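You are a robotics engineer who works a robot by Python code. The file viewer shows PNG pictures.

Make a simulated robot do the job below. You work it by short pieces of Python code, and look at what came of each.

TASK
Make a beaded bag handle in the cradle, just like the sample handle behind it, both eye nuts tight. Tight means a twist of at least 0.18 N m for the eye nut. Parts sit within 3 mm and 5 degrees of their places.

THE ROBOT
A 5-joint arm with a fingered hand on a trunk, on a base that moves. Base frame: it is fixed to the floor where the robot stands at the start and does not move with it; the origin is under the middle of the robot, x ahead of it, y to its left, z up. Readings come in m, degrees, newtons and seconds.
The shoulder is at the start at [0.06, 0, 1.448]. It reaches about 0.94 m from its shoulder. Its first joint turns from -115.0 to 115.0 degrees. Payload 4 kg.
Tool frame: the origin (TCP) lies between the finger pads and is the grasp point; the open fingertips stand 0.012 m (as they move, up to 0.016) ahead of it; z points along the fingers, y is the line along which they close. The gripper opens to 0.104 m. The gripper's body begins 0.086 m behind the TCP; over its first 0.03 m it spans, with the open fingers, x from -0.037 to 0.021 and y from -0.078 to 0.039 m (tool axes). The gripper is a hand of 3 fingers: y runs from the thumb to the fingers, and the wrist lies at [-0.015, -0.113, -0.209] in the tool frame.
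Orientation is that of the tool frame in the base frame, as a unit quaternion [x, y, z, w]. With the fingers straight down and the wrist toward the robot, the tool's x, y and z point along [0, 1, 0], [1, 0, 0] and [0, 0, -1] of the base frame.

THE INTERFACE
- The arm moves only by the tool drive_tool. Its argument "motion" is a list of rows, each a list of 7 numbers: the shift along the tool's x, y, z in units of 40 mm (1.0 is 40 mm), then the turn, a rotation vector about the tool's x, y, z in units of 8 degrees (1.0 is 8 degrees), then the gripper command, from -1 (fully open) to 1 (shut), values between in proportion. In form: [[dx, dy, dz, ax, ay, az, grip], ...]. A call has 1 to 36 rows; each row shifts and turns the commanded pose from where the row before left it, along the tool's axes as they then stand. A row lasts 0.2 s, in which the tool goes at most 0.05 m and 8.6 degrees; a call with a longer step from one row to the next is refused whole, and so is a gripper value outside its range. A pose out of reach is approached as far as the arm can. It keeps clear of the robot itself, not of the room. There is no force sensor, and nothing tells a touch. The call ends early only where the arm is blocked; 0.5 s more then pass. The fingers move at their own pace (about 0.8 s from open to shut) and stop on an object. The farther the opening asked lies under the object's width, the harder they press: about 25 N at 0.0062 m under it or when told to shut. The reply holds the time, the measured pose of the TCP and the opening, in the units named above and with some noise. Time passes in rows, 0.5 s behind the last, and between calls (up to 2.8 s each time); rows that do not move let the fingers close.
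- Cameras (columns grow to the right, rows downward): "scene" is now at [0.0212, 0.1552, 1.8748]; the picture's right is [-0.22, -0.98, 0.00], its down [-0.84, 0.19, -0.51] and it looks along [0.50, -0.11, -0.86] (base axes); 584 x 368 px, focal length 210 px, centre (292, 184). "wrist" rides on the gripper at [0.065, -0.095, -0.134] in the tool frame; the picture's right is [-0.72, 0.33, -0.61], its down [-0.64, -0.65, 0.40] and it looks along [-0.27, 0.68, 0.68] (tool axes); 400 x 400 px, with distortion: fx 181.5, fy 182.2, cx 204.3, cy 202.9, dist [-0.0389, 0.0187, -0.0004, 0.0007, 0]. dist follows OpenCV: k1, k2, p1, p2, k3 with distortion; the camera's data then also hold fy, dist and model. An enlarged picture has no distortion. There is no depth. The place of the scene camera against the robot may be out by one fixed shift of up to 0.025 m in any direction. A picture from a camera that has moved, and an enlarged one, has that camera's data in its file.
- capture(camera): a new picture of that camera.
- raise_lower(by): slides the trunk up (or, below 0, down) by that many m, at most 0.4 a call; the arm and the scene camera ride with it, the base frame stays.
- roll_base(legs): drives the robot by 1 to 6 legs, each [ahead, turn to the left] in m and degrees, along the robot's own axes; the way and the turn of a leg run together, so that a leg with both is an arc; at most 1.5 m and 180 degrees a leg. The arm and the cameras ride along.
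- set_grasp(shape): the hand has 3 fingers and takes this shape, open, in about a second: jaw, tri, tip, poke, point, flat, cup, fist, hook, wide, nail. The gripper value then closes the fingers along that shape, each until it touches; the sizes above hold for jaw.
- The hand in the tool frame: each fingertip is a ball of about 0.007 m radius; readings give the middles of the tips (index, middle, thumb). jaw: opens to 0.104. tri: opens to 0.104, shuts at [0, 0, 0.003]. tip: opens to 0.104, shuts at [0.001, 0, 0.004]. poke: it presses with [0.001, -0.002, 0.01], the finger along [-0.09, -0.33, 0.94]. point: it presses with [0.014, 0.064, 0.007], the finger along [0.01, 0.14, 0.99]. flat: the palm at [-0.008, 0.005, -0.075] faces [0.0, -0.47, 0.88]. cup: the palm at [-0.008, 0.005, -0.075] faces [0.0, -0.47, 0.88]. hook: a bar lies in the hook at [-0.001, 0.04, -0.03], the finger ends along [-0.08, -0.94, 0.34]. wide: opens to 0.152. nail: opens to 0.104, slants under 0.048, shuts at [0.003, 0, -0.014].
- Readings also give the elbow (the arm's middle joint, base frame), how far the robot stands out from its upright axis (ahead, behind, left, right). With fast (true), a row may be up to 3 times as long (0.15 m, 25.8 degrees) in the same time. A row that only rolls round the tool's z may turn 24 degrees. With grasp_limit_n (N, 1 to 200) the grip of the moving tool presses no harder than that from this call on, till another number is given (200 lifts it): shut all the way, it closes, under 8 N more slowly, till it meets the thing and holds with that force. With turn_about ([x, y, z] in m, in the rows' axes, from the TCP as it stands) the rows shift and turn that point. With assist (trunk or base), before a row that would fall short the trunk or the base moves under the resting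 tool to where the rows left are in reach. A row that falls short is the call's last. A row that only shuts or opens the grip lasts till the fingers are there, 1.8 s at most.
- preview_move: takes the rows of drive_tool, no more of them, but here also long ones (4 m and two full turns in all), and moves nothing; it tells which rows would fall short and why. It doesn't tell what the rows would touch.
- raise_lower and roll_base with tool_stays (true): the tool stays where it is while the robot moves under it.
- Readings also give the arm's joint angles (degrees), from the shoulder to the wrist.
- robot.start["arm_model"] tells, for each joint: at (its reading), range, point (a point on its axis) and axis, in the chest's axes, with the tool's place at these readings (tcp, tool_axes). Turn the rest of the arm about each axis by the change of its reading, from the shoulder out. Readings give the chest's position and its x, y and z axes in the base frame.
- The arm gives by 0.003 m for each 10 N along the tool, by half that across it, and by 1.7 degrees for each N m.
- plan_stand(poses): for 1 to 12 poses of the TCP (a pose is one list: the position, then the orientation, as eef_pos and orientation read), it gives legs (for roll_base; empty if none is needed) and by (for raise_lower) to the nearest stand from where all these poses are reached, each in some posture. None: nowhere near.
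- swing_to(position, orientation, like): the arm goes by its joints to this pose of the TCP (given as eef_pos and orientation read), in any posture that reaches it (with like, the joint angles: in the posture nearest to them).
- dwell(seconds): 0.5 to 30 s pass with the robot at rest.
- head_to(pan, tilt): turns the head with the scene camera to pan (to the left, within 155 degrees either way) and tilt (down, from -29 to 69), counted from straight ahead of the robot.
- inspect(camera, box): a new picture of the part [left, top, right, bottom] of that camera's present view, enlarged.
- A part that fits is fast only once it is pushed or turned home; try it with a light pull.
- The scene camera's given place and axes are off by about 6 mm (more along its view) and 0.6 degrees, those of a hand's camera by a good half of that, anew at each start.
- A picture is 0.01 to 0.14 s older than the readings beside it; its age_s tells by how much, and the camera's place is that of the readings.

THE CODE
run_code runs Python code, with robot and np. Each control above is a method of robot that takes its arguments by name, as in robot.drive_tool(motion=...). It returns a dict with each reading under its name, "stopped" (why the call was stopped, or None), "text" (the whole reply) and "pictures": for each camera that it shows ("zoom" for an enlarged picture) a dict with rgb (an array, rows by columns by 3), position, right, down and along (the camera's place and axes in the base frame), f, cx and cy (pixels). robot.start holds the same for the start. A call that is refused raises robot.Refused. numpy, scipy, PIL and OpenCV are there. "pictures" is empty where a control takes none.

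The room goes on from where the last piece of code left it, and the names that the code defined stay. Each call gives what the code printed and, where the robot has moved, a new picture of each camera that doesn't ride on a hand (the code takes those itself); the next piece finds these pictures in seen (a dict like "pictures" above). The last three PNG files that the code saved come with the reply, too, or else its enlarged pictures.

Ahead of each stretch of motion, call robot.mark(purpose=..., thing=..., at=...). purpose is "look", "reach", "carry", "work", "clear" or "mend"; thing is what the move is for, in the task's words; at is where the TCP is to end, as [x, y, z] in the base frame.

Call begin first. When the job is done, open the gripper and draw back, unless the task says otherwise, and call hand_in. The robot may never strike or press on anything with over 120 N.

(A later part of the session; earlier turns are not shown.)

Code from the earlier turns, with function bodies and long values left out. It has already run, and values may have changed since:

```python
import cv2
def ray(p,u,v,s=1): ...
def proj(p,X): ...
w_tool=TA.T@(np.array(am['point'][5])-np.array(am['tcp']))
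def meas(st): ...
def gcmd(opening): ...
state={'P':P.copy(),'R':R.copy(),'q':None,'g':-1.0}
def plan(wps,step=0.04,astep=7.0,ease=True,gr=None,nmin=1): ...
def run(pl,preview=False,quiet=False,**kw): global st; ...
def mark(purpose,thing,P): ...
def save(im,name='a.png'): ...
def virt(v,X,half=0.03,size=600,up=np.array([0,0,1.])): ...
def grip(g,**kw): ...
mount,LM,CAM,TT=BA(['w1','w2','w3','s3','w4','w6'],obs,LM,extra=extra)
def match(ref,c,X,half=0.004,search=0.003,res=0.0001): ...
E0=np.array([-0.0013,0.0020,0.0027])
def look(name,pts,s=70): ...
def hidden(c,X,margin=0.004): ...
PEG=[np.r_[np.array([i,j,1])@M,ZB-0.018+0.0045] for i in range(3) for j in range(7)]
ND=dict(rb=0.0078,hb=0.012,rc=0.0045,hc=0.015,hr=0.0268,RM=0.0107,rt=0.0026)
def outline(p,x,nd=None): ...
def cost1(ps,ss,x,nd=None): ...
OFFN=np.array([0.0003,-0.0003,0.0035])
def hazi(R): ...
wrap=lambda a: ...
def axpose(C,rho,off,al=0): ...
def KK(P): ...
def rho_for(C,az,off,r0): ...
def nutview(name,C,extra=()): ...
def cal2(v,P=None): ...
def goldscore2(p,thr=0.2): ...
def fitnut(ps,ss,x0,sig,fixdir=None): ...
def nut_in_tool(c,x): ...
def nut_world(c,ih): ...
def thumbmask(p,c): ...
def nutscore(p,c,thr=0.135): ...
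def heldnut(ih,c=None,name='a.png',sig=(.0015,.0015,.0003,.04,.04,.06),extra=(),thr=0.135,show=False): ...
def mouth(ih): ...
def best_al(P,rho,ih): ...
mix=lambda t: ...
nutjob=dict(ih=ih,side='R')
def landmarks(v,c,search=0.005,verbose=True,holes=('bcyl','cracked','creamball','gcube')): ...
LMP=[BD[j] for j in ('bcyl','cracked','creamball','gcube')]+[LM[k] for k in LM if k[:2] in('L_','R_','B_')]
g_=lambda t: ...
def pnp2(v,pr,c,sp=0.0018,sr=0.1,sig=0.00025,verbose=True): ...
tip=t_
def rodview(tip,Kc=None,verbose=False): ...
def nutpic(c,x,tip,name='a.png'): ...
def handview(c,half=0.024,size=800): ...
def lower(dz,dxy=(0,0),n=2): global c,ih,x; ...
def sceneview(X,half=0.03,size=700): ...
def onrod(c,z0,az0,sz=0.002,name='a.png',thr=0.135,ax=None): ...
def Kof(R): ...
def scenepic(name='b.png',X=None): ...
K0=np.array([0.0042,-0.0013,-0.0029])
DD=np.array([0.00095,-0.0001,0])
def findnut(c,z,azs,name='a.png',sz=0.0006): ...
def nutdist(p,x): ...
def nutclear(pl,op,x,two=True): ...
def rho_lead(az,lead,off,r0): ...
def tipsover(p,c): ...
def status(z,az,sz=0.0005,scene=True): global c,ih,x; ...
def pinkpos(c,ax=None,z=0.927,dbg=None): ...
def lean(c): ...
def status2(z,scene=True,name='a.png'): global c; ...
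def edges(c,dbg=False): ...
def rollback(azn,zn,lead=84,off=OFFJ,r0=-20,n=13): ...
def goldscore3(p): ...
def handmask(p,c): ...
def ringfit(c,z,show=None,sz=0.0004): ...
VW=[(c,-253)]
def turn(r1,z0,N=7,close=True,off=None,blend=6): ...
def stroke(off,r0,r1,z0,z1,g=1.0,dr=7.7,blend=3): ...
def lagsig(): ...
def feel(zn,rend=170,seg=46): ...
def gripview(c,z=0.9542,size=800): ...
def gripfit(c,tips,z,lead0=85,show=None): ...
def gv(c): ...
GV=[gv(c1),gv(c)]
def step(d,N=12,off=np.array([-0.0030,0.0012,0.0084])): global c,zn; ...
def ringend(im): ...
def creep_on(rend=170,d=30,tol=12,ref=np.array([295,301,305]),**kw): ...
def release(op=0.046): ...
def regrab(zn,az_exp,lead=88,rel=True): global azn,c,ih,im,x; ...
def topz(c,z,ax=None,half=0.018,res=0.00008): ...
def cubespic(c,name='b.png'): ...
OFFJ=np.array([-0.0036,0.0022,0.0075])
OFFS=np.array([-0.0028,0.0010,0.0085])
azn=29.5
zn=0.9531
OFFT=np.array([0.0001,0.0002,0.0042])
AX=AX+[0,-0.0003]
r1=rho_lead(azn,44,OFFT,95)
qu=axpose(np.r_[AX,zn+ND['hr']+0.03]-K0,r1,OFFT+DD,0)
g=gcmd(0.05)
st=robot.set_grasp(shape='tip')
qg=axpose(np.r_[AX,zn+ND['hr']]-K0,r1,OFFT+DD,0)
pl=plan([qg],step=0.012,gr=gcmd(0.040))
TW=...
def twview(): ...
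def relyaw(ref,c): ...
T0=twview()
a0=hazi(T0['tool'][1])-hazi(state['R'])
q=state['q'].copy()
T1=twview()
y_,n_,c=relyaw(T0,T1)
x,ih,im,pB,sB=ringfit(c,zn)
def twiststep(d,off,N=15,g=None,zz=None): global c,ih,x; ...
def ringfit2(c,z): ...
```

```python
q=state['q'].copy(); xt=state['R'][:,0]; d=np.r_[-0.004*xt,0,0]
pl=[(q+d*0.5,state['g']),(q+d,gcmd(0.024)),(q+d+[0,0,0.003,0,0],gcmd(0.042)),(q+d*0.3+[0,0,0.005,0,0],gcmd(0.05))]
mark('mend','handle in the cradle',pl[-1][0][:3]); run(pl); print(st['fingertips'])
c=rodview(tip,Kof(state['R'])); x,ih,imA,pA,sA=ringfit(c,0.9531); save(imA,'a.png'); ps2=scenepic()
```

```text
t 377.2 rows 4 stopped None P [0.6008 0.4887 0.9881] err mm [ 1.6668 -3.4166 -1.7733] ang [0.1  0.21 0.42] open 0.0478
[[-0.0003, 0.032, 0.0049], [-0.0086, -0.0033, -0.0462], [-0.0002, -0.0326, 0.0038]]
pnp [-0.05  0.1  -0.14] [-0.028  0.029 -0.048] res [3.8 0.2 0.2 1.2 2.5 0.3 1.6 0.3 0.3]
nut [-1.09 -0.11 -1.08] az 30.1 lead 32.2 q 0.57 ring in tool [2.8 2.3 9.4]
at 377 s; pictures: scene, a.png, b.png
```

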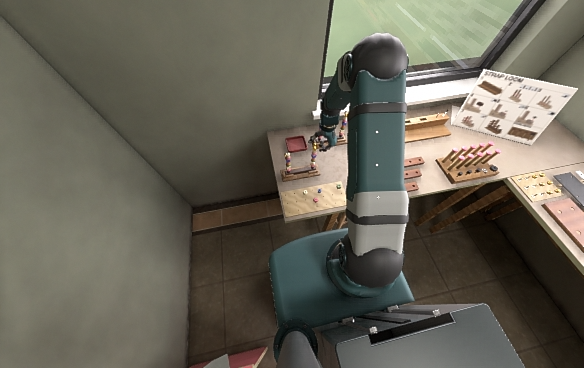

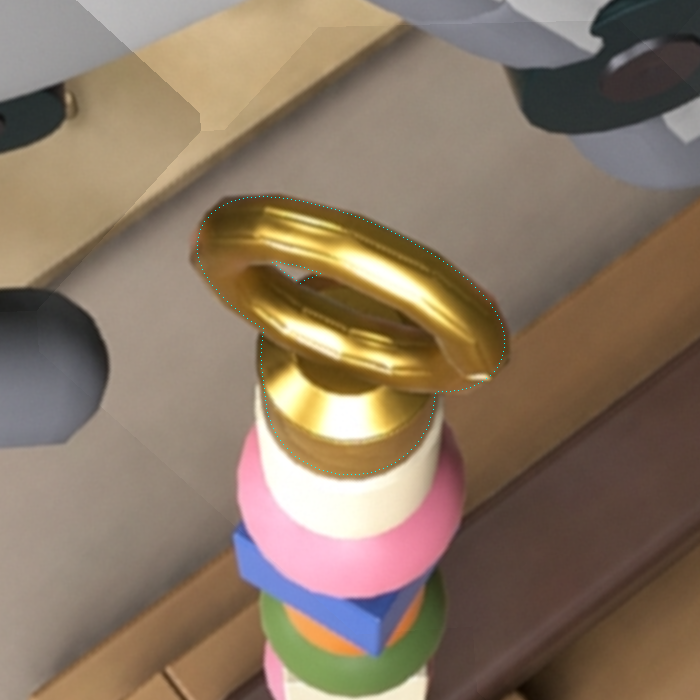

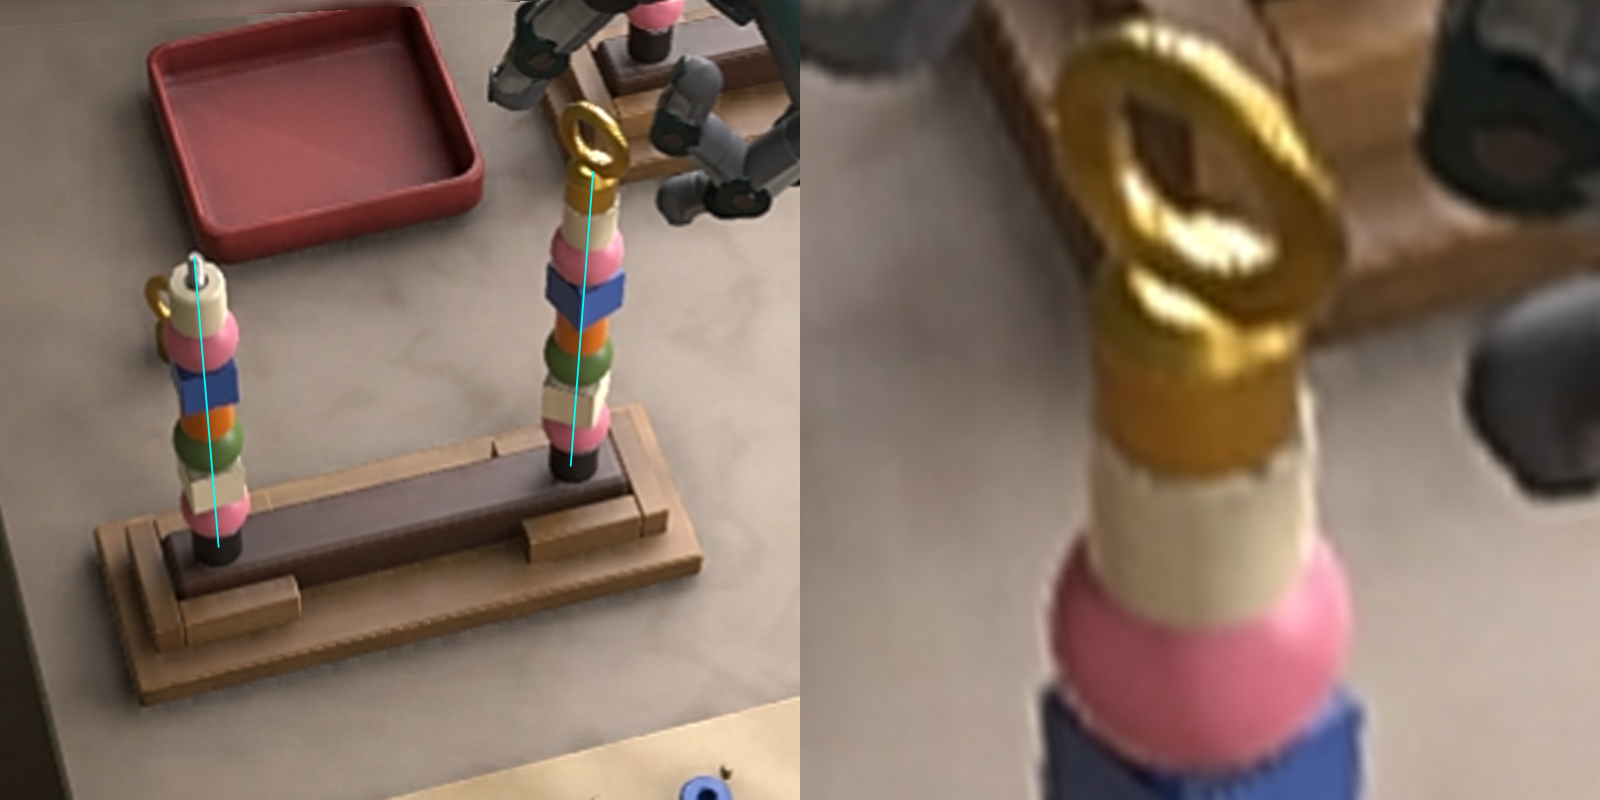

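```python
def simgrip(sc,T_end=3.0,dt=0.001,rec=50):
    """sc: dict of arrays (S,). mm, N, s. World: z up, hand az 0 at the start; ring centre at the origin."""
    S=len(sc['N']); g=lambda k,d=0.0:np.broadcast_to(np.asarray(sc.get(k,d),float),(S,)).copy()
    N,mu,v0,kx,ky,kz=g('N'),g('mu',1.0),g('v0',0.5),g('kx',3),g('ky',1),g('kz',4); jaw=g('jaw',1)>0.5; tilt=np.radians(g('tilt',37)); lead=np.radians(g('lead',90)); Tn=g('Tn',9)*1000
    off=np.c_[g('ox'),g('oy'),g('oz')]; drive=np.radians(g('drive',30)); rate=np.radians(g('rate',38)); t0=g('t0',1.3); ymin=g('ymin',-30); coup=g('coup',0); ks=g('ks',0)
    def Rh(psi,phi):
        h=np.c_[np.cos(psi),np.sin(psi),0*psi]; xx=np.c_[-np.sin(psi),np.cos(psi),0*psi]; up=np.array([0,0,1.])
        y=h*np.cos(tilt)[:,None]-up*np.sin(tilt)[:,None]; z=-h*np.sin(tilt)[:,None]-up*np.cos(tilt)[:,None]
        c_,s_=np.cos(phi)[:,None],np.sin(phi)[:,None]; return np.stack([xx*c_-z*s_,y,z*c_+xx*s_],2)
    x0=np.zeros((S,3,3)); x0[:,0]=[6.2,0,3.7]; x0[:,1]=[-10.9,0,3.7]; x0[:,2]=[0,0,2.8]; x0[~jaw,0,0]=0.2
    sg=np.array([1,1,-1.]); share=np.where(jaw[:,None],[0.63,0.37,1],[1,0,1]); act=share>0
    yaim=np.tile(g('y0',21)[:,None],(1,3))+np.c_[g('dy'),g('dy'),-g('dy')]; touched=np.zeros((S,3),bool); fs=np.zeros((S,3))
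    tp=x0.copy(); tp[:,:,1]=yaim*sg
    so=np.array([[[0,0,0],[0,3,-4],[0,6,-8],[0,9,-12]]]*2+[[[0,0,0],[0,-4,-4],[0,-8,-8],[0,-12,-12]]],float); sr=np.array([[6.8,6.8,6.8,7.6]]*2+[[7.4,7.4,7.6,8.3]])
    p=np.zeros((S,3)); th=-lead.copy(); xi=np.zeros((S,3,4,2,3)); out=[]; psi=np.zeros(S); Xp=None; K=np.c_[kx,ky,kz]; phi0=np.radians(g('phi0',0)); pk=np.zeros(S); Tf=np.zeros(S); vn=np.zeros((S,3)); wn=np.zeros(S)
    for it in range(int(T_end/dt)):
        t=it*dt; psn=-np.minimum(drive,rate*np.maximum(0,t-t0)); om=(psn-psi)/dt; psi=psn; R=Rh(psi,phi0+coup*psi)
        X=np.einsum('sij,sfkj->sfki',R,tp[:,:,None,:]+so-off[:,None,None,:]); V=np.zeros_like(X) if Xp is None else (X-Xp)/dt; Xp=X
        L=X-p[:,None,None,:]; a_=np.c_[np.cos(th),np.sin(th),0*th][:,None,None,:]; la=(L*a_).sum(-1); rr=np.hypot(la,L[...,2])+1e-9
        Q=a_*(la/rr*10.7)[...,None]; Q[...,2]=L[...,2]/rr*10.7; d1=L-Q; n1=np.linalg.norm(d1,axis=-1); s1=n1-2.5; d1/=n1[...,None]
        rho_=np.hypot(L[...,0],L[...,1])+1e-9; zz=L[...,2]+25.3; pr=np.stack([rho_,zz],-1); best=np.full(rho_.shape,1e9); bq=np.zeros(pr.shape)
        for A,B in (((7.8,-20),(7.65,11.5)),((7.65,11.5),(4.5,14.8)),((4.5,14.8),(0,14.8))):
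            A=np.array(A,float); e=np.array(B)-A; qq=A+np.clip((pr-A)@e/(e@e),0,1)[...,None]*e; dd=np.linalg.norm(pr-qq,axis=-1); m=dd<best; best=np.where(m,dd,best); bq=np.where(m[...,None],qq,bq)
        dv=(pr-bq)/(best[...,None]+1e-9); d2=np.stack([L[...,0]/rho_*dv[...,0],L[...,1]/rho_*dv[...,0],dv[...,1]],-1)
        nn=np.stack([d1,d2],3); sd=np.stack([s1,best],3); pen=np.maximum(0,sr[None,:,:,None]-sd)*act[:,:,None,None]; Fn=7*pen**2
        cp=L[:,:,:,None,:]-nn*sd[...,None]; arm=-nn*sd[...,None]
        vt=V[:,:,:,None,:]+om[:,None,None,None,None]*np.stack([-arm[...,1],arm[...,0],0*sd],-1)-vn[:,None,None,None,:]-wn[:,None,None,None,None]*np.stack([-cp[...,1],cp[...,0],0*sd],-1)
        xi+=vt*dt; xi-=nn*(xi*nn).sum(-1,keepdims=True); kt=12*pen+1e-6; mx=mu[:,None,None,None]*Fn/kt; nx=np.linalg.norm(xi,axis=-1)+1e-12
        new=np.minimum(nx,mx); new=np.maximum(0,new-dt*v0[:,None,None,None]*new/(mx+1e-9)); xi*=(new/nx)[...,None]
        F=nn*Fn[...,None]-kt[...,None]*xi
        Ff=F.sum((2,3)); M=-np.cross(cp,F).sum((1,2,3)); Fnut=-Ff.sum(1)
        touched|=Fn.sum((2,3))>0.8; both=touched[:,2]&touched[:,:2].any(1)
        yaim=np.where(touched,yaim,np.maximum(yaim-25*dt,np.maximum(ymin[:,None],4))); fs=np.where(both[:,None],np.minimum(share*N[:,None],fs+share*60*dt),fs)
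        aim=x0.copy(); aim[:,:,1]=yaim*sg; Fl=np.einsum('sji,sfj->sfi',R,Ff)+K[:,None,:]*(aim-tp); Fl[:,:,1]-=fs*sg
        Fl[:,:,1]+=sg*20*np.maximum(0,np.maximum(ymin[:,None],2.5)-tp[:,:,1]*sg)
        tp+=Fl*dt/0.06
        Fl_=Fnut+np.c_[M[:,1]/190,-M[:,0]/190,0*psi]; Fl_[:,:2]-=0.3*np.tanh(p[:,:2])+0.03*p[:,:2]; Fl_[:,2]-=0.8+np.minimum(0,p[:,2])*20
        vn=Fl_/0.12; p+=vn*dt; Tz=-M[:,2]; wn=-np.sign(Tz)*np.maximum(0,np.abs(Tz)-Tn)/15; th+=wn*dt
        Tf+=(Tz-Tf)*dt/0.05; pk=np.maximum(pk,Tf)
        if it%rec==0: out.append(np.c_[0*psi+t,np.degrees(-psi),Tf/1000,np.degrees(psi-th),np.einsum('sji,sj->si',R,p)+off,tp[:,0],tp[:,1],tp[:,2],pk/1000,np.linalg.norm(p,axis=1)])
    return np.array(out)
import time,itertools
def grid(**kw):
    ks=list(kw); vs=[v if isinstance(v,(list,tuple)) else [v] for v in kw.values()]; P=np.array(list(itertools.product(*vs)),float); return {k:P[:,i] for i,k in enumerate(ks)}
t_=time.time(); sc=grid(N=15,jaw=0,lead=44,ox=-0.4,oy=0.1,oz=4.2,drive=12,rate=20,t0=1.5,ymin=12.5,mu=[0.6,0.8,1.0,1.3],kx=[2,5],dy=[-1.5,1])
o=simgrip(sc,2.6); print(time.time()-t_)
np.set_printoptions(linewidth=220)
for i in range(len(sc['N'])): print(sc['mu'][i],sc['kx'][i],sc['dy'][i],'closed',o[29,i,[2,4,5,6]].round(2),'end',o[-1,i,[2,3,4,5,6]].round(2),'peak',o[-1,i,-2].round(2))
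```

```text
2.724010467529297
0.6 2.0 -1.5 closed [ 0.06 -1.    2.9   2.54] end [ 0.1  32.   -0.71  3.19  2.3 ] peak 0.1
0.6 2.0 1.0 closed [ 0.06 -0.94  2.82  2.59] end [ 0.1  32.   -0.66  3.11  2.35] peak 0.11
0.6 5.0 -1.5 closed [ 0.09 -1.35  3.36  2.41] end [ 0.18 32.   -1.11  3.73  2.12] peak 0.19
0.6 5.0 1.0 closed [ 0.1  -1.26  3.27  2.47] end [ 0.19 32.   -1.03  3.63  2.19] peak 0.19
0.8 2.0 -1.5 closed [ 0.06 -1.27  3.28  2.43] end [ 0.1  32.   -0.94  3.59  2.16] peak 0.1
0.8 2.0 1.0 closed [ 0.06 -1.24  3.26  2.45] end [ 0.1  32.   -0.93  3.57  2.18] peak 0.1
0.8 5.0 -1.5 closed [ 0.09 -1.43  3.01  2.8 ] end [ 0.18 32.   -1.24  3.19  2.61] peak 0.18
0.8 5.0 1.0 closed [ 0.1  -1.35  3.05  2.74] end [ 0.19 32.   -1.15  3.24  2.56] peak 0.19
1.0 2.0 -1.5 closed [ 0.06 -1.44  3.21  2.66] end [ 0.1  32.   -1.16  3.56  2.36] peak 0.1
1.0 2.0 1.0 closed [ 0.06 -1.41  3.29  2.59] end [ 0.1  32.   -1.12  3.67  2.28] peak 0.1
1.0 5.0 -1.5 closed [ 0.1  -1.34  2.48  3.11] end [ 0.19 32.   -1.19  2.55  3.01] peak 0.19
1.0 5.0 1.0 closed [ 0.1  -1.31  2.52  3.05] end [ 0.19 32.   -1.15  2.61  2.95] peak 0.19
1.3 2.0 -1.5 closed [ 0.07 -1.33  2.61  3.02] end [ 0.1  32.   -1.14  2.82  2.83] peak 0.1
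1.3 2.0 1.0 closed [ 0.07 -1.33  2.65  2.98] end [ 0.1  32.   -1.14  2.88  2.77] peak 0.11
1.3 5.0 -1.5 closed [ 0.1  -1.16  1.62  3.58] end [ 0.19 32.   -1.06  1.55  3.58] peak 0.19
1.3 5.0 1.0 closed [ 0.1  -1.18  1.7   3.51] end [ 0.2  32.   -1.07  1.65  3.5 ] peak 0.2
at 377 s; pictures: none, as the robot has not moved
```

```python
import inspect as _i
print(state() if callable(state) else state)
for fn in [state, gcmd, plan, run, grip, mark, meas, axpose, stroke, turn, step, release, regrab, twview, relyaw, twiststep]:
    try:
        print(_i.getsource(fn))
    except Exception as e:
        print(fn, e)
```

```text
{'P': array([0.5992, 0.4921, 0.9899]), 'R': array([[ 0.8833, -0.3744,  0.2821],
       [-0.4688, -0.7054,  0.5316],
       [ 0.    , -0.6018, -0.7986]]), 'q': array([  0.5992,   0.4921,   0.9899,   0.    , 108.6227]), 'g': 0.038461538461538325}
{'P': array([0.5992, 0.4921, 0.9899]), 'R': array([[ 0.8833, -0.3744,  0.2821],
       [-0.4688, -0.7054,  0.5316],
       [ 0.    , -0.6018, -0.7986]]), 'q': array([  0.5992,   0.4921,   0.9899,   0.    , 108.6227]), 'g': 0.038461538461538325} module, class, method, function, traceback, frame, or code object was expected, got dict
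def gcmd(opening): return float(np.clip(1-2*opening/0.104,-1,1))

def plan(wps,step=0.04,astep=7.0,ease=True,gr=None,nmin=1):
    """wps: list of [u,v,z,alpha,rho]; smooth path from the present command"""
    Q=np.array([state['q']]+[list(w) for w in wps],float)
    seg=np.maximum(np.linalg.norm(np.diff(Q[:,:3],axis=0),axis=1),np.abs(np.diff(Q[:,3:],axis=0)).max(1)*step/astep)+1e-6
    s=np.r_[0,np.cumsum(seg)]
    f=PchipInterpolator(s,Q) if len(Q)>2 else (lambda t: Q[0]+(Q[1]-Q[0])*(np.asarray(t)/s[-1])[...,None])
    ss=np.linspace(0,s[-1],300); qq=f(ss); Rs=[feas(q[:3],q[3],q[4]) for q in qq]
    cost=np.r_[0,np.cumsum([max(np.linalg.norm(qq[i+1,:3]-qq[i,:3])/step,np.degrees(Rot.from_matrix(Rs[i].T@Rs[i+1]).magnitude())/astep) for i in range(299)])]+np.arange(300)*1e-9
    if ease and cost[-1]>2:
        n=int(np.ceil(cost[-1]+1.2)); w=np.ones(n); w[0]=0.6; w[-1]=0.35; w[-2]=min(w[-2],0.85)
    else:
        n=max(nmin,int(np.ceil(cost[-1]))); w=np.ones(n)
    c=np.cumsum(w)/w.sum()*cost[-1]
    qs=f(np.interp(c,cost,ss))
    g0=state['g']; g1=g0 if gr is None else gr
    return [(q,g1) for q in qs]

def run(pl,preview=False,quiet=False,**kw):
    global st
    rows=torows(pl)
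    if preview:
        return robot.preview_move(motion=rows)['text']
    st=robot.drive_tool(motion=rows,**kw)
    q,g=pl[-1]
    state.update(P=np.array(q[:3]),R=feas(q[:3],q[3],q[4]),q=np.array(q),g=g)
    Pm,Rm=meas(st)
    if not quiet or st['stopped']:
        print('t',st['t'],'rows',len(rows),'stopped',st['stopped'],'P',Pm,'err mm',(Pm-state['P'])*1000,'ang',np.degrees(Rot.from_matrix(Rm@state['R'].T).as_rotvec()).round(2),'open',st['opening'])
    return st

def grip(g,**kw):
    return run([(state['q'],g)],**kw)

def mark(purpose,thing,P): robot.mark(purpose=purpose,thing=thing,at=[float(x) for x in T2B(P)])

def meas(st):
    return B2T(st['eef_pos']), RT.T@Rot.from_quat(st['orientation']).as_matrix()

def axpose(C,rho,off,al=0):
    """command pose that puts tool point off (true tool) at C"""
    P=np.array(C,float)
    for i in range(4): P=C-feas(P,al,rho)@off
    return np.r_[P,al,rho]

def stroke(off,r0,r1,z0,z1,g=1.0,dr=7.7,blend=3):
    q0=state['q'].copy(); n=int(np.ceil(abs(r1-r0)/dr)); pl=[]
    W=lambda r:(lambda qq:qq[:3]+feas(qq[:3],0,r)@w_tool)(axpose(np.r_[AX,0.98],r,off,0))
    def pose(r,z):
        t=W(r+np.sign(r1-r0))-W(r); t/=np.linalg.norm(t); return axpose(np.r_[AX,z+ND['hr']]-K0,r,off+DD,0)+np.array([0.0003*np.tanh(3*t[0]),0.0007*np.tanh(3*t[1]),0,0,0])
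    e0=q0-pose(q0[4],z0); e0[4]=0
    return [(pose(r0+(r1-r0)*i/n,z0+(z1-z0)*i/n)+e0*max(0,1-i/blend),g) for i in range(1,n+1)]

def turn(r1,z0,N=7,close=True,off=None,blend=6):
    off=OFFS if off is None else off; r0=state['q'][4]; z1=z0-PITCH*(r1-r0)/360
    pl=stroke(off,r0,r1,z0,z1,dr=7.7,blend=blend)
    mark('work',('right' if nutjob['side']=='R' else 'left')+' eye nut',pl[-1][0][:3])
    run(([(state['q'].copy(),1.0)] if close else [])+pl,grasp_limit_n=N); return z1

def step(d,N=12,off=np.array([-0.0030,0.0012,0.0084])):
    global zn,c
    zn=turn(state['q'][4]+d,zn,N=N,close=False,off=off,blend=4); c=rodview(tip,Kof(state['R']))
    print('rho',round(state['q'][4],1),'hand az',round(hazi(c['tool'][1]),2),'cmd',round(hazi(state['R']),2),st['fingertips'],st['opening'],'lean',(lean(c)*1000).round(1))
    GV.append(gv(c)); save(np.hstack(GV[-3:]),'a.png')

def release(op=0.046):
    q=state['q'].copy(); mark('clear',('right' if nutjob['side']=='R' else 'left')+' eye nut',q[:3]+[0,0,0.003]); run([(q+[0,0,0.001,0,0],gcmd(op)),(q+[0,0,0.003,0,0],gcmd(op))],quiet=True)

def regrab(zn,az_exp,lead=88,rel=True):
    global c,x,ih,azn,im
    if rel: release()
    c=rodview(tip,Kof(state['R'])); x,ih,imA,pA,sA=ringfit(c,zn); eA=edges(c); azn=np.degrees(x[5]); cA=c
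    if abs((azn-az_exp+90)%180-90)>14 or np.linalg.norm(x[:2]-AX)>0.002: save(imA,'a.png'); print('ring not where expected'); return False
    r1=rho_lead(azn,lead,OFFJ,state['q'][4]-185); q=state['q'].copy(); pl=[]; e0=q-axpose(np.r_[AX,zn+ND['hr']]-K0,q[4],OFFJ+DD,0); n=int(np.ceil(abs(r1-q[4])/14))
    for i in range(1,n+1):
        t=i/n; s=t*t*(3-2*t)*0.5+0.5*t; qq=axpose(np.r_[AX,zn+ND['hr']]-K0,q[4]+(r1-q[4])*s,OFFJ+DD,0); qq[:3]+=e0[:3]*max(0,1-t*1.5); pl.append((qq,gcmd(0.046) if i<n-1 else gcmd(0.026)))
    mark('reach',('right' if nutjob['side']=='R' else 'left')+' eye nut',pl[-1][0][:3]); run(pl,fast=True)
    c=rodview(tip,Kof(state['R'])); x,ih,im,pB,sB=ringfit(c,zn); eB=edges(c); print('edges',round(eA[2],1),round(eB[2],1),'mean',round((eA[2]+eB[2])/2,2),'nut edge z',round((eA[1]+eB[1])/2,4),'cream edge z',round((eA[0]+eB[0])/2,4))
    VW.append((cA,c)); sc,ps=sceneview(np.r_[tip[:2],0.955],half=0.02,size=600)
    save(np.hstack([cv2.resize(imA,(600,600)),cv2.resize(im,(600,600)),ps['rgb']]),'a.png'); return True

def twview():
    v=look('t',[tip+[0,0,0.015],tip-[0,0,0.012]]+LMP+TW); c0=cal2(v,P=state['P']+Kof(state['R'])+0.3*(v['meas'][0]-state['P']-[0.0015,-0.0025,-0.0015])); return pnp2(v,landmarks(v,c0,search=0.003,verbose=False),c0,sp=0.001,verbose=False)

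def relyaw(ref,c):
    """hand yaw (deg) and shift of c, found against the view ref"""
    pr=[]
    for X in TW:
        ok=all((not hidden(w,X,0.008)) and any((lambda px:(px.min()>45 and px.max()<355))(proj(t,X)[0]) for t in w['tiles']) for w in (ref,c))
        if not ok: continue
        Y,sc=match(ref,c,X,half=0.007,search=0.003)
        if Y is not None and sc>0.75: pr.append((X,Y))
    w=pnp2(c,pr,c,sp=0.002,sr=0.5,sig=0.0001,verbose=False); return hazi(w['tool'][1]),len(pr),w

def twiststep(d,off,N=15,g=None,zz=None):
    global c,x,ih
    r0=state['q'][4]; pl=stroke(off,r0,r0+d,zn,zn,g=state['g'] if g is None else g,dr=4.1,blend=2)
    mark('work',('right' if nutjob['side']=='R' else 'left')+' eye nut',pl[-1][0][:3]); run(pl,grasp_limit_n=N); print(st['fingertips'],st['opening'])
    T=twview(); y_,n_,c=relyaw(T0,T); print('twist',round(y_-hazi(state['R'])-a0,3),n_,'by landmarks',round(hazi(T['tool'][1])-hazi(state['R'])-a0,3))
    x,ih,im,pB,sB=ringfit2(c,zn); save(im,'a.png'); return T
at 377 s; pictures: none, as the robot has not moved
```

```python
c=rodview(tip,Kof(state['R']))
x,ih,im,pB,sB=ringfit(c,zn)
print(x,ih)
sc,ps=sceneview(np.r_[0.61,0.55,0.89],half=0.13,size=800)
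w=robot.capture(camera='wrist')['pictures']['wrist']['rgb']
save(np.hstack([cv2.resize(im,(800,800)),ps['rgb']]),'a.png'); save(cv2.resize(w,(800,800)),'b.png')
print(st['text'])
print(OFFJ,OFFS,OFFT,OFFN,ND,w_tool)
```

```text
pnp [-0.15  0.08 -0.2 ] [-0.026  0.028 -0.052] res [3.5 0.2 0.1 1.3 2.4 0.8 0.2 1.7 0.4 0.3]
nut [-1.19 -0.13 -1.13] az 30.1 lead 32.2 q 0.56 ring in tool [2.8 2.3 9.3]
[0.6087 0.4891 0.9529 0.0027 0.0031 0.5249] {'c': array([0.0028, 0.0023, 0.0093]), 'R': array([[ 0.5337, -0.8457,  0.0028],
       [-0.676 , -0.4286, -0.5994],
       [ 0.5081,  0.318 , -0.8005]])}
t: 377.2
eef_pos: [0.7647, 0.1228, 0.9881]
orientation: [0.831, -0.457, 0.151, -0.279]
opening: 0.0478
shape: tip
fingertips: [[-0.0003, 0.032, 0.0049], [-0.0086, -0.0033, -0.0462], [-0.0002, -0.0326, 0.0038]]
joint angles: [10.3, 45.1, 0.0, 99.2, 0.0, 35.9, 108.1]
elbow: [0.5457, 0.2707, 1.4904]
joints allow a turn about the tool's z of: [0.0, 0.0]
trunk travel left (down, up): [-0.791, 0.199]
robot x, y, heading: [0.2873, 0.4693, -29.1]
stands out: [0.662, 0.286, 0.326, 0.326]
chest position: [0.2873, 0.4677, 1.2775]
chest axes: [[0.8716, -0.4903, 0.0], [0.4903, 0.8716, 0.0], [0.0, 0.0, 1.0]]
head pan, tilt: [-12.5, 59.3]
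[-0.0036  0.0022  0.0075] [-0.0028  0.001   0.0085] [0.0001 0.0002 0.0042] [ 0.0003 -0.0003  0.0035] {'rb': np.float64(0.0076490391851917), 'hb': np.float64(0.011484276792371573), 'rc': np.float64(0.00450905381019532), 'hc': np.float64(0.014836081884400835), 'hr': np.float64(0.025263203389328682), 'RM': np.float64(0.010674454814470245), 'rt': np.float64(0.002502842264106484)} [-0.0151 -0.1135 -0.2092]
at 377 s; pictures: a.png, b.png
```

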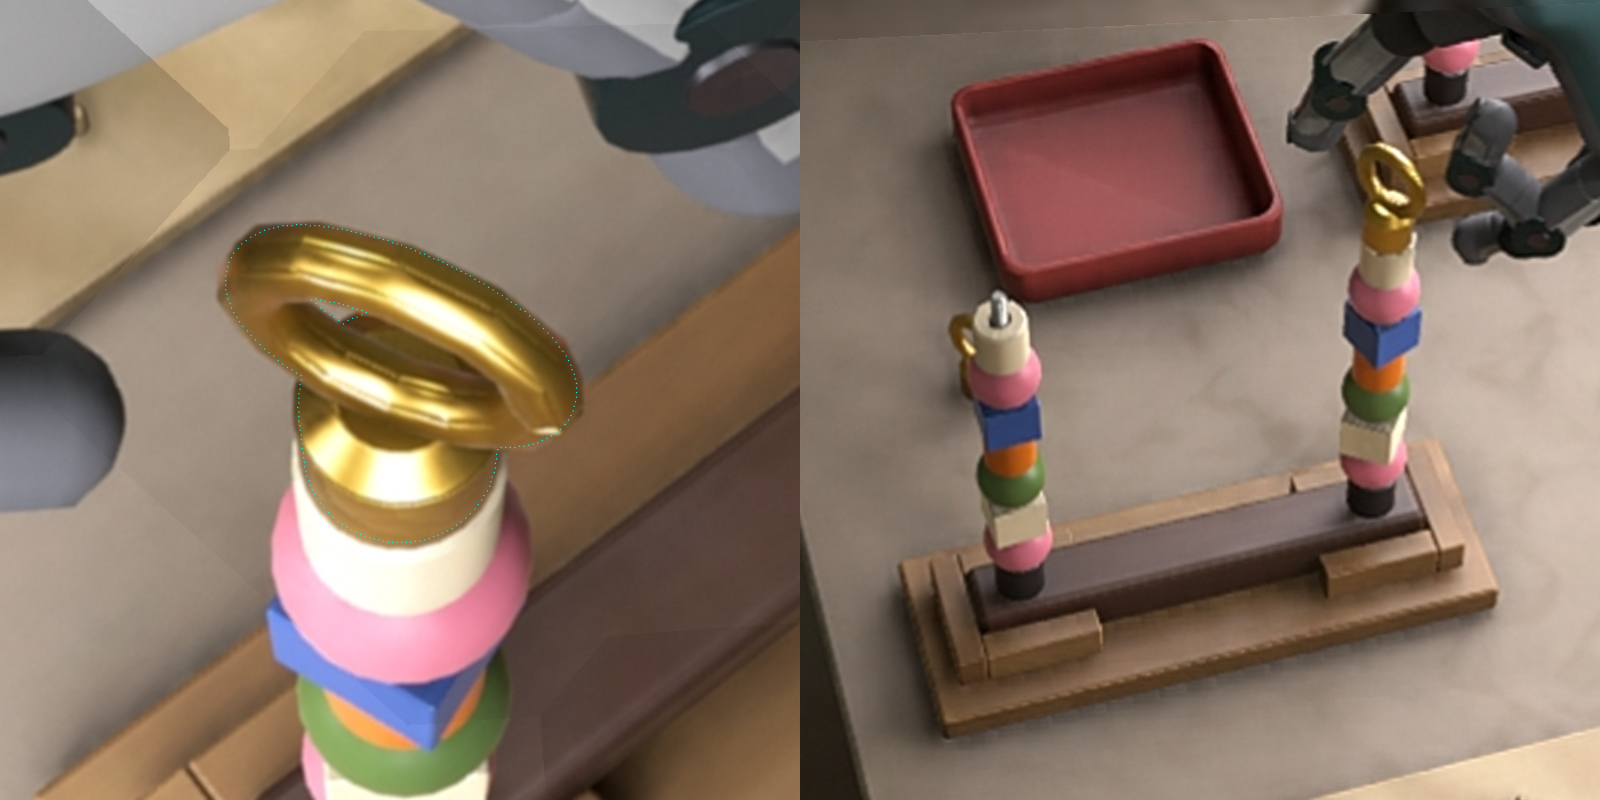

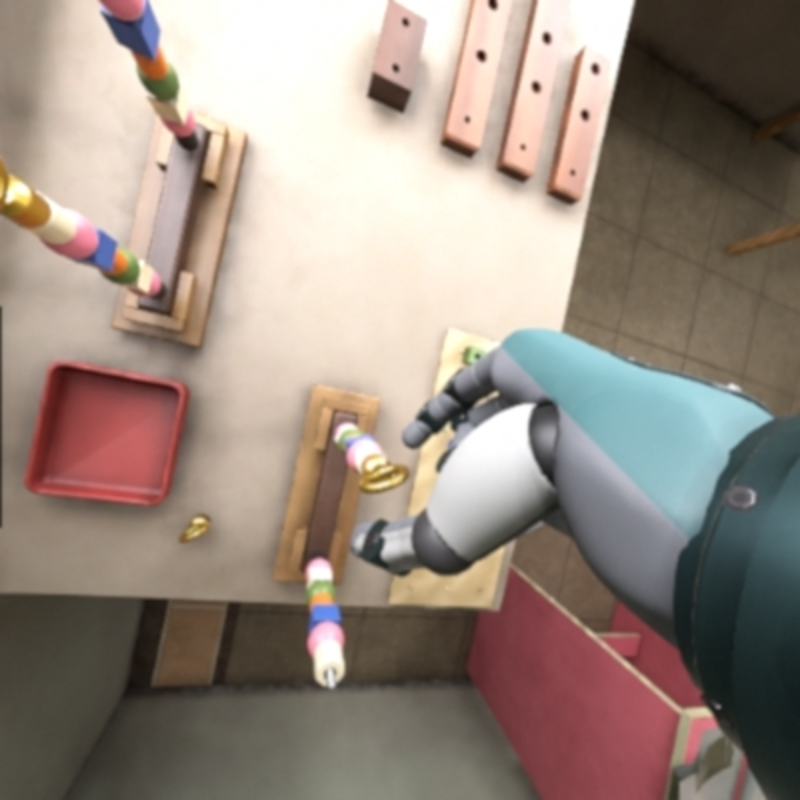

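```python
import itertools
np.set_printoptions(suppress=True,linewidth=200)
def showsim(sc,o,keys,drv=(5,10,15,20,25,30)):
    for i in range(o.shape[1]):
        ks=' '.join(f'{k}={sc[k][i]:g}' for k in keys)
        d=o[:,i,1]; idx=[np.argmax(d>=a-1e-6) for a in drv]
        i0=np.argmax(d>0)-1
        print(ks,'| T0 %.2f'%o[i0,i,2],'T',np.round(o[idx,i,2],2),'end %.2f'%o[-1,i,2],'pk %.2f'%o[-1,i,-2],'ring',np.round(o[i0,i,4:7],1),np.round(o[-1,i,4:7],1),'sh %.1f'%o[:,i,-1].max())
sc=grid(N=25,jaw=1,lead=[88,75],ox=[-7,-5.5,-4],oy=[1.0],oz=[4,8,11],drive=30,mu=[0.6,1.0])
o=simgrip(sc,3.0); showsim(sc,o,['lead','ox','oz','mu'])
```

```text
lead=88 ox=-7 oz=4 mu=0.6 | T0 -0.03 T [-0.01  0.01  0.04  0.09  0.14  0.19] end 0.18 pk 0.20 ring [-8.2  3.5  2.5] [-10.   10.6  -3. ] sh 12.3
lead=88 ox=-7 oz=4 mu=1 | T0 0.03 T [0.03 0.04 0.06 0.1  0.13 0.14] end 0.13 pk 0.14 ring [-7.5  1.9  3.7] [-7.6  5.2  1.4] sh 5.0
lead=88 ox=-7 oz=8 mu=0.6 | T0 0.09 T [0.07 0.08 0.09 0.11 0.17 0.26] end 0.24 pk 0.29 ring [-11.3   7.    3.8] [-10.8  12.1  -0.3] sh 14.4
lead=88 ox=-7 oz=8 mu=1 | T0 0.03 T [0.06 0.09 0.1  0.09 0.12 0.15] end 0.15 pk 0.15 ring [-7.2  1.5  7.7] [-8.1  4.5  5.9] sh 4.3
lead=88 ox=-7 oz=11 mu=0.6 | T0 0.04 T [0.08 0.11 0.12 0.12 0.12 0.14] end 0.14 pk 0.14 ring [-7.9  2.3 10.6] [-8.8  6.7  7.4] sh 7.0
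lead=88 ox=-7 oz=11 mu=1 | T0 0.01 T [0.04 0.09 0.12 0.17 0.22 0.25] end 0.25 pk 0.26 ring [-7.   1.3 10.9] [-7.5  4.3  9.4] sh 3.7
lead=88 ox=-5.5 oz=4 mu=0.6 | T0 0.07 T [0.1  0.14 0.17 0.2  0.25 0.27] end 0.27 pk 0.27 ring [-5.8  1.4  3.8] [-6.2  2.7  3.1] sh 2.0
lead=88 ox=-5.5 oz=4 mu=1 | T0 0.05 T [0.08 0.12 0.15 0.18 0.22 0.24] end 0.24 pk 0.24 ring [-5.6  1.1  4.1] [-5.7  2.1  3.5] sh 1.3
lead=88 ox=-5.5 oz=8 mu=0.6 | T0 0.01 T [0.04 0.06 0.06 0.06 0.09 0.13] end 0.13 pk 0.13 ring [-6.2  1.5  7.9] [-7.8  5.3  5.5] sh 5.5
lead=88 ox=-5.5 oz=8 mu=1 | T0 0.03 T [0.06 0.1  0.13 0.16 0.2  0.24] end 0.24 pk 0.24 ring [-5.6  1.4  7.8] [-6.   2.6  7.4] sh 1.8
lead=88 ox=-5.5 oz=11 mu=0.6 | T0 0.00 T [0.03 0.09 0.12 0.17 0.22 0.25] end 0.14 pk 0.25 ring [-6.   1.2 11.1] [-7.8  5.7  8.2] sh 5.9
lead=88 ox=-5.5 oz=11 mu=1 | T0 0.01 T [0.04 0.08 0.1  0.16 0.21 0.25] end 0.25 pk 0.25 ring [-5.5  1.3 10.8] [-6.   3.5  9.9] sh 2.8
lead=88 ox=-4 oz=4 mu=0.6 | T0 0.04 T [0.07 0.11 0.13 0.17 0.22 0.25] end 0.24 pk 0.25 ring [-3.8  0.6  3.4] [-3.8  1.9  3.5] sh 1.1
lead=88 ox=-4 oz=4 mu=1 | T0 0.04 T [0.07 0.11 0.14 0.17 0.21 0.24] end 0.24 pk 0.24 ring [-3.9  0.9  3.8] [-3.9  1.8  3.6] sh 0.9
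lead=88 ox=-4 oz=8 mu=0.6 | T0 0.01 T [0.05 0.09 0.12 0.16 0.2  0.24] end 0.25 pk 0.25 ring [-4.3  1.3  8. ] [-4.8  2.3  7.7] sh 1.6
lead=88 ox=-4 oz=8 mu=1 | T0 0.02 T [0.05 0.09 0.12 0.16 0.2  0.23] end 0.24 pk 0.24 ring [-4.1  1.2  7.9] [-4.3  1.9  7.7] sh 1.0
lead=88 ox=-4 oz=11 mu=0.6 | T0 0.00 T [0.03 0.07 0.1  0.16 0.21 0.24] end 0.25 pk 0.25 ring [-4.2  1.2 11. ] [-4.9  3.1 10.3] sh 2.4
lead=88 ox=-4 oz=11 mu=1 | T0 0.00 T [0.04 0.08 0.1  0.14 0.2  0.24] end 0.24 pk 0.24 ring [-4.   1.2 10.8] [-4.5  2.9 10.3] sh 2.1
lead=75 ox=-7 oz=4 mu=0.6 | T0 0.01 T [0.03 0.06 0.1  0.22 0.39 0.51] end 0.42 pk 0.54 ring [-12.2   9.3  -2.2] [-11.2  12.1  -4.7] sh 14.7
lead=75 ox=-7 oz=4 mu=1 | T0 0.07 T [0.11 0.14 0.16 0.2  0.24 0.28] end 0.29 pk 0.29 ring [-7.   1.5  3.8] [-7.   3.7  2.7] sh 3.0
lead=75 ox=-7 oz=8 mu=0.6 | T0 0.07 T [0.07 0.1  0.16 0.34 0.63 0.86] end 0.59 pk 0.86 ring [-11.8  10.1   1.4] [-12.3  11.8  -0.3] sh 15.5
lead=75 ox=-7 oz=8 mu=1 | T0 0.05 T [0.08 0.09 0.1  0.16 0.22 0.26] end 0.26 pk 0.26 ring [-7.6  2.   7.5] [-8.2  6.3  5.1] sh 6.1
lead=75 ox=-7 oz=11 mu=0.6 | T0 0.08 T [0.1  0.11 0.11 0.15 0.19 0.21] end -0.00 pk 0.21 ring [-8.5  3.9  9.7] [-13.9   1.9   7.2] sh 9.6
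lead=75 ox=-7 oz=11 mu=1 | T0 0.07 T [0.12 0.17 0.2  0.25 0.28 0.29] end 0.29 pk 0.29 ring [-7.1  2.1 10.5] [-7.8  4.5  9.3] sh 4.0
lead=75 ox=-5.5 oz=4 mu=0.6 | T0 0.08 T [0.11 0.15 0.18 0.22 0.27 0.31] end 0.31 pk 0.31 ring [-5.8  1.4  4.1] [-5.9  3.2  3.1] sh 2.4
lead=75 ox=-5.5 oz=4 mu=1 | T0 0.07 T [0.1  0.14 0.16 0.2  0.24 0.27] end 0.28 pk 0.28 ring [-5.5  1.4  3.8] [-5.4  2.7  3.2] sh 1.8
lead=75 ox=-5.5 oz=8 mu=0.6 | T0 0.04 T [0.07 0.06 0.09 0.14 0.19 0.21] end 0.20 pk 0.21 ring [-6.7  2.2  7.6] [-8.   7.8  3.9] sh 8.3
lead=75 ox=-5.5 oz=8 mu=1 | T0 0.06 T [0.1  0.14 0.16 0.22 0.28 0.32] end 0.32 pk 0.32 ring [-5.7  1.7  7.7] [-6.2  4.1  6.6] sh 3.4
lead=75 ox=-5.5 oz=11 mu=0.6 | T0 0.07 T [0.11 0.16 0.2  0.24 0.27 0.24] end 0.22 pk 0.27 ring [-6.4  2.4 10.6] [-7.9  7.2  7.3] sh 7.6
lead=75 ox=-5.5 oz=11 mu=1 | T0 0.05 T [0.09 0.15 0.19 0.24 0.28 0.3 ] end 0.29 pk 0.30 ring [-5.5  1.7 10.6] [-6.3  4.1  9.6] sh 3.4
lead=75 ox=-4 oz=4 mu=0.6 | T0 0.07 T [0.11 0.15 0.18 0.22 0.27 0.3 ] end 0.30 pk 0.31 ring [-3.3  0.9  3.2] [-2.9  2.2  3.2] sh 1.8
lead=75 ox=-4 oz=4 mu=1 | T0 0.06 T [0.09 0.13 0.16 0.2  0.24 0.27] end 0.27 pk 0.27 ring [-3.9  1.3  3.9] [-3.7  2.1  3.6] sh 1.2
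lead=75 ox=-4 oz=8 mu=0.6 | T0 0.06 T [0.1  0.14 0.16 0.22 0.28 0.32] end 0.32 pk 0.32 ring [-4.3  1.7  7.8] [-4.9  3.7  7. ] sh 3.0
lead=75 ox=-4 oz=8 mu=1 | T0 0.05 T [0.08 0.13 0.16 0.2  0.26 0.3 ] end 0.30 pk 0.30 ring [-4.   1.7  7.6] [-4.4  3.4  7. ] sh 2.6
lead=75 ox=-4 oz=11 mu=0.6 | T0 0.05 T [0.09 0.15 0.18 0.23 0.28 0.3 ] end 0.30 pk 0.30 ring [-4.4  1.6 10.8] [-5.3  3.8 10. ] sh 3.3
lead=75 ox=-4 oz=11 mu=1 | T0 0.05 T [0.08 0.13 0.17 0.22 0.27 0.29] end 0.29 pk 0.29 ring [-4.   1.7 10.6] [-4.8  3.8  9.9] sh 3.1
at 377 s; pictures: none, as the robot has not moved
```

```python
S_=[]
for lead in (90,70):
  for s in (-2,1,4):
    for mu in (0.5,1.0):
      for kx in (1.5,4):
        S_.append((lead,0.2,7.2+0.6*s,3.7-0.8*s,mu,kx,s))
S_=np.array(S_); sc=dict(N=np.full(len(S_),25.),jaw=np.zeros(len(S_)),lead=S_[:,0],ox=S_[:,1],oy=S_[:,2],oz=S_[:,3],mu=S_[:,4],kx=S_[:,5],s=S_[:,6],ymin=np.full(len(S_),7.2),drive=np.full(len(S_),60.),y0=np.full(len(S_),9.),t0=np.full(len(S_),0.8))
o=simgrip(sc,3.0); showsim(sc,o,['lead','s','mu','kx'],drv=(10,20,30,40,50,60))
```

```text
lead=90 s=-2 mu=0.5 kx=1.5 | T0 -0.00 T [0.   0.   0.02 0.04 0.09 0.11] end 0.10 pk 0.11 ring [0.2 6.5 5. ] [0.5 7.3 4.1] sh 1.9
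lead=90 s=-2 mu=0.5 kx=4 | T0 -0.00 T [0.   0.   0.03 0.08 0.15 0.22] end 0.22 pk 0.23 ring [0.2 6.5 5. ] [0.4 7.4 4.3] sh 1.8
lead=90 s=-2 mu=1 kx=1.5 | T0 -0.00 T [0.   0.   0.02 0.05 0.09 0.11] end 0.11 pk 0.11 ring [0.2 6.5 5. ] [0.5 7.2 4.5] sh 1.5
lead=90 s=-2 mu=1 kx=4 | T0 -0.00 T [0.   0.   0.04 0.11 0.17 0.23] end 0.23 pk 0.23 ring [0.2 6.5 5. ] [0.5 6.8 4.8] sh 1.2
lead=90 s=1 mu=0.5 kx=1.5 | T0 0.00 T [0.   0.   0.   0.02 0.11 0.13] end 0.11 pk 0.13 ring [0.2 7.8 2.9] [0.3 7.2 2.8] sh 0.6
lead=90 s=1 mu=0.5 kx=4 | T0 0.00 T [0.   0.   0.   0.04 0.17 0.27] end 0.25 pk 0.27 ring [0.2 7.8 2.9] [-0.2  7.9  2.9] sh 0.4
lead=90 s=1 mu=1 kx=1.5 | T0 0.00 T [0.   0.   0.   0.03 0.12 0.18] end 0.15 pk 0.18 ring [0.2 7.8 2.9] [0.  7.8 3. ] sh 0.3
lead=90 s=1 mu=1 kx=4 | T0 0.00 T [0.   0.   0.   0.05 0.16 0.26] end 0.25 pk 0.26 ring [0.2 7.8 2.9] [-0.1  7.7  3.1] sh 0.4
lead=90 s=4 mu=0.5 kx=1.5 | T0 0.00 T [0.   0.   0.01 0.04 0.1  0.16] end 0.12 pk 0.17 ring [0.2 9.7 0.5] [0.4 6.7 1.9] sh 3.2
lead=90 s=4 mu=0.5 kx=4 | T0 0.00 T [0.   0.   0.01 0.05 0.12 0.28] end 0.27 pk 0.30 ring [0.2 9.7 0.5] [-0.6  8.1  1.7] sh 2.1
lead=90 s=4 mu=1 kx=1.5 | T0 0.00 T [0.   0.   0.01 0.07 0.14 0.23] end 0.22 pk 0.24 ring [0.2 9.7 0.5] [-0.4  7.8  1.6] sh 2.2
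lead=90 s=4 mu=1 kx=4 | T0 0.00 T [0.   0.   0.01 0.07 0.17 0.31] end 0.31 pk 0.33 ring [0.2 9.7 0.5] [-0.6  8.   1.6] sh 2.1
lead=70 s=-2 mu=0.5 kx=1.5 | T0 0.00 T [0.01 0.04 0.09 0.12 0.14 0.17] end 0.17 pk 0.17 ring [0.4 6.8 4.8] [0.1 7.6 4.1] sh 2.1
lead=70 s=-2 mu=0.5 kx=4 | T0 0.00 T [0.02 0.07 0.15 0.24 0.32 0.4 ] end 0.41 pk 0.41 ring [0.4 6.8 4.8] [-0.   7.7  4.2] sh 2.0
lead=70 s=-2 mu=1 kx=1.5 | T0 0.00 T [0.01 0.04 0.1  0.13 0.14 0.16] end 0.16 pk 0.16 ring [0.3 6.8 4.8] [0.1 7.7 4.3] sh 2.0
lead=70 s=-2 mu=1 kx=4 | T0 0.00 T [0.03 0.09 0.16 0.24 0.31 0.38] end 0.39 pk 0.39 ring [0.3 6.8 4.8] [0.1 7.2 4.6] sh 1.5
lead=70 s=1 mu=0.5 kx=1.5 | T0 0.00 T [0.   0.02 0.1  0.14 0.15 0.18] end 0.18 pk 0.18 ring [0.2 7.8 2.9] [0.1 7.6 2.9] sh 0.6
lead=70 s=1 mu=0.5 kx=4 | T0 0.00 T [0.   0.03 0.15 0.27 0.33 0.41] end 0.42 pk 0.42 ring [0.2 7.8 2.9] [-0.4  8.3  2.7] sh 0.8
lead=70 s=1 mu=1 kx=1.5 | T0 0.00 T [0.   0.02 0.11 0.18 0.16 0.17] end 0.17 pk 0.18 ring [0.2 7.8 2.9] [-0.2  8.2  2.8] sh 0.6
lead=70 s=1 mu=1 kx=4 | T0 0.00 T [0.   0.04 0.15 0.27 0.33 0.41] end 0.41 pk 0.41 ring [0.2 7.8 2.9] [-0.3  7.8  3.1] sh 0.5
lead=70 s=4 mu=0.5 kx=1.5 | T0 0.00 T [0.01 0.04 0.08 0.16 0.16 0.19] end 0.19 pk 0.19 ring [0.5 9.7 0.5] [0.1 7.1 1.8] sh 3.1
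lead=70 s=4 mu=0.5 kx=4 | T0 0.00 T [0.01 0.04 0.11 0.3  0.34 0.41] end 0.42 pk 0.42 ring [0.5 9.7 0.5] [-0.9  9.   1.2] sh 2.1
lead=70 s=4 mu=1 kx=1.5 | T0 0.00 T [0.01 0.06 0.12 0.24 0.21 0.17] end 0.17 pk 0.25 ring [0.4 9.6 0.6] [-0.7  9.   1.2] sh 2.2
lead=70 s=4 mu=1 kx=4 | T0 0.00 T [0.01 0.06 0.14 0.31 0.35 0.41] end 0.42 pk 0.42 ring [0.4 9.6 0.6] [-0.7  8.2  1.6] sh 2.1
at 377 s; pictures: none, as the robot has not moved
```

```python
print(c.keys(), len(VW), len(GV))
Pt,Rt=c['tool']; ft=np.array(st['fingertips'])
Xi=Pt+Rt@(ft[0]+[0,0.004,-0.012])
v=look('f',[Xi,Pt+Rt@(ft[0]+[0,0.008,-0.035]),Pt+Rt@ft[2]])
cf=cal2(v,P=Pt)
p1=virt(cf,Xi,half=0.04,size=800)
sc_,p2=sceneview(Pt+Rt@np.array([0,0,-0.015]),half=0.06,size=800)
def circ(p,X,r,col=(0,255,255)):
    im=p['rgb']; px=proj(p,X)[0]; d=np.linalg.norm(X-p['position']); cv2.circle(im,(int(px[0]),int(px[1])),int(p['f']*r/d),col,1,cv2.LINE_AA)
for p in (p1,p2):
    p['rgb']=np.ascontiguousarray(p['rgb'])
    for k in range(3): circ(p,Pt+Rt@ft[k],0.007,[(0,255,255),(255,0,255),(255,255,0)][k])
save(np.hstack([p1['rgb'],p2['rgb']]),'a.png')
```

```text
dict_keys(['name', 'base', 'tiles', 'cam', 'meas', 'cmd', 'tool', 'npnp']) 6 22
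at 377 s; pictures: a.png
```

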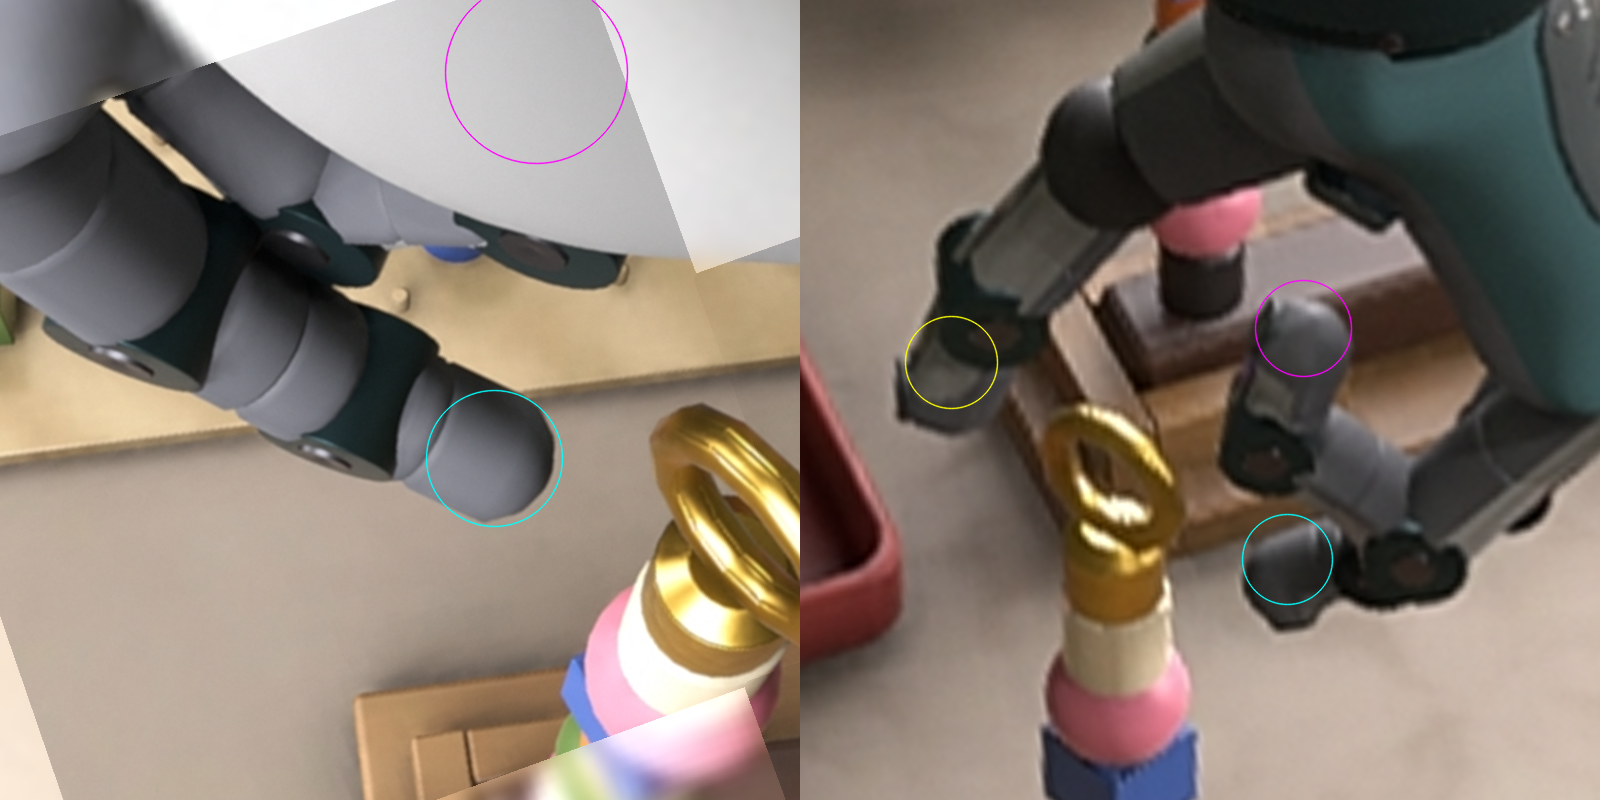

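```python
Pt,Rt=cf['tool']
for name,px,xs in (('DIP',(325,455),(7,8,9.5)),('PIP',(115,355),(9,11,13))):
    d=ray(p1,np.array(px,float)); d=d[1] if isinstance(d,tuple) else d
    o_=Rt.T@(p1['position']-Pt); dd=Rt.T@np.ravel(d)
    for xv in xs:
        t=(xv/1000-o_[0])/dd[0]; X=(o_+t*dd-ft[0])*1000; print(name,xv,X.round(1),'slant',np.degrees(np.arctan2(X[1],-X[2])).round(1))
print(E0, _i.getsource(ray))
print(robot.start['text'][:3000])
```

```text
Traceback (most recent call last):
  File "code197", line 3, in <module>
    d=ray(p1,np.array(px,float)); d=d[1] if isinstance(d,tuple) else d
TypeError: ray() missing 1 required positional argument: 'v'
at 377 s; pictures: none, as the robot has not moved
```

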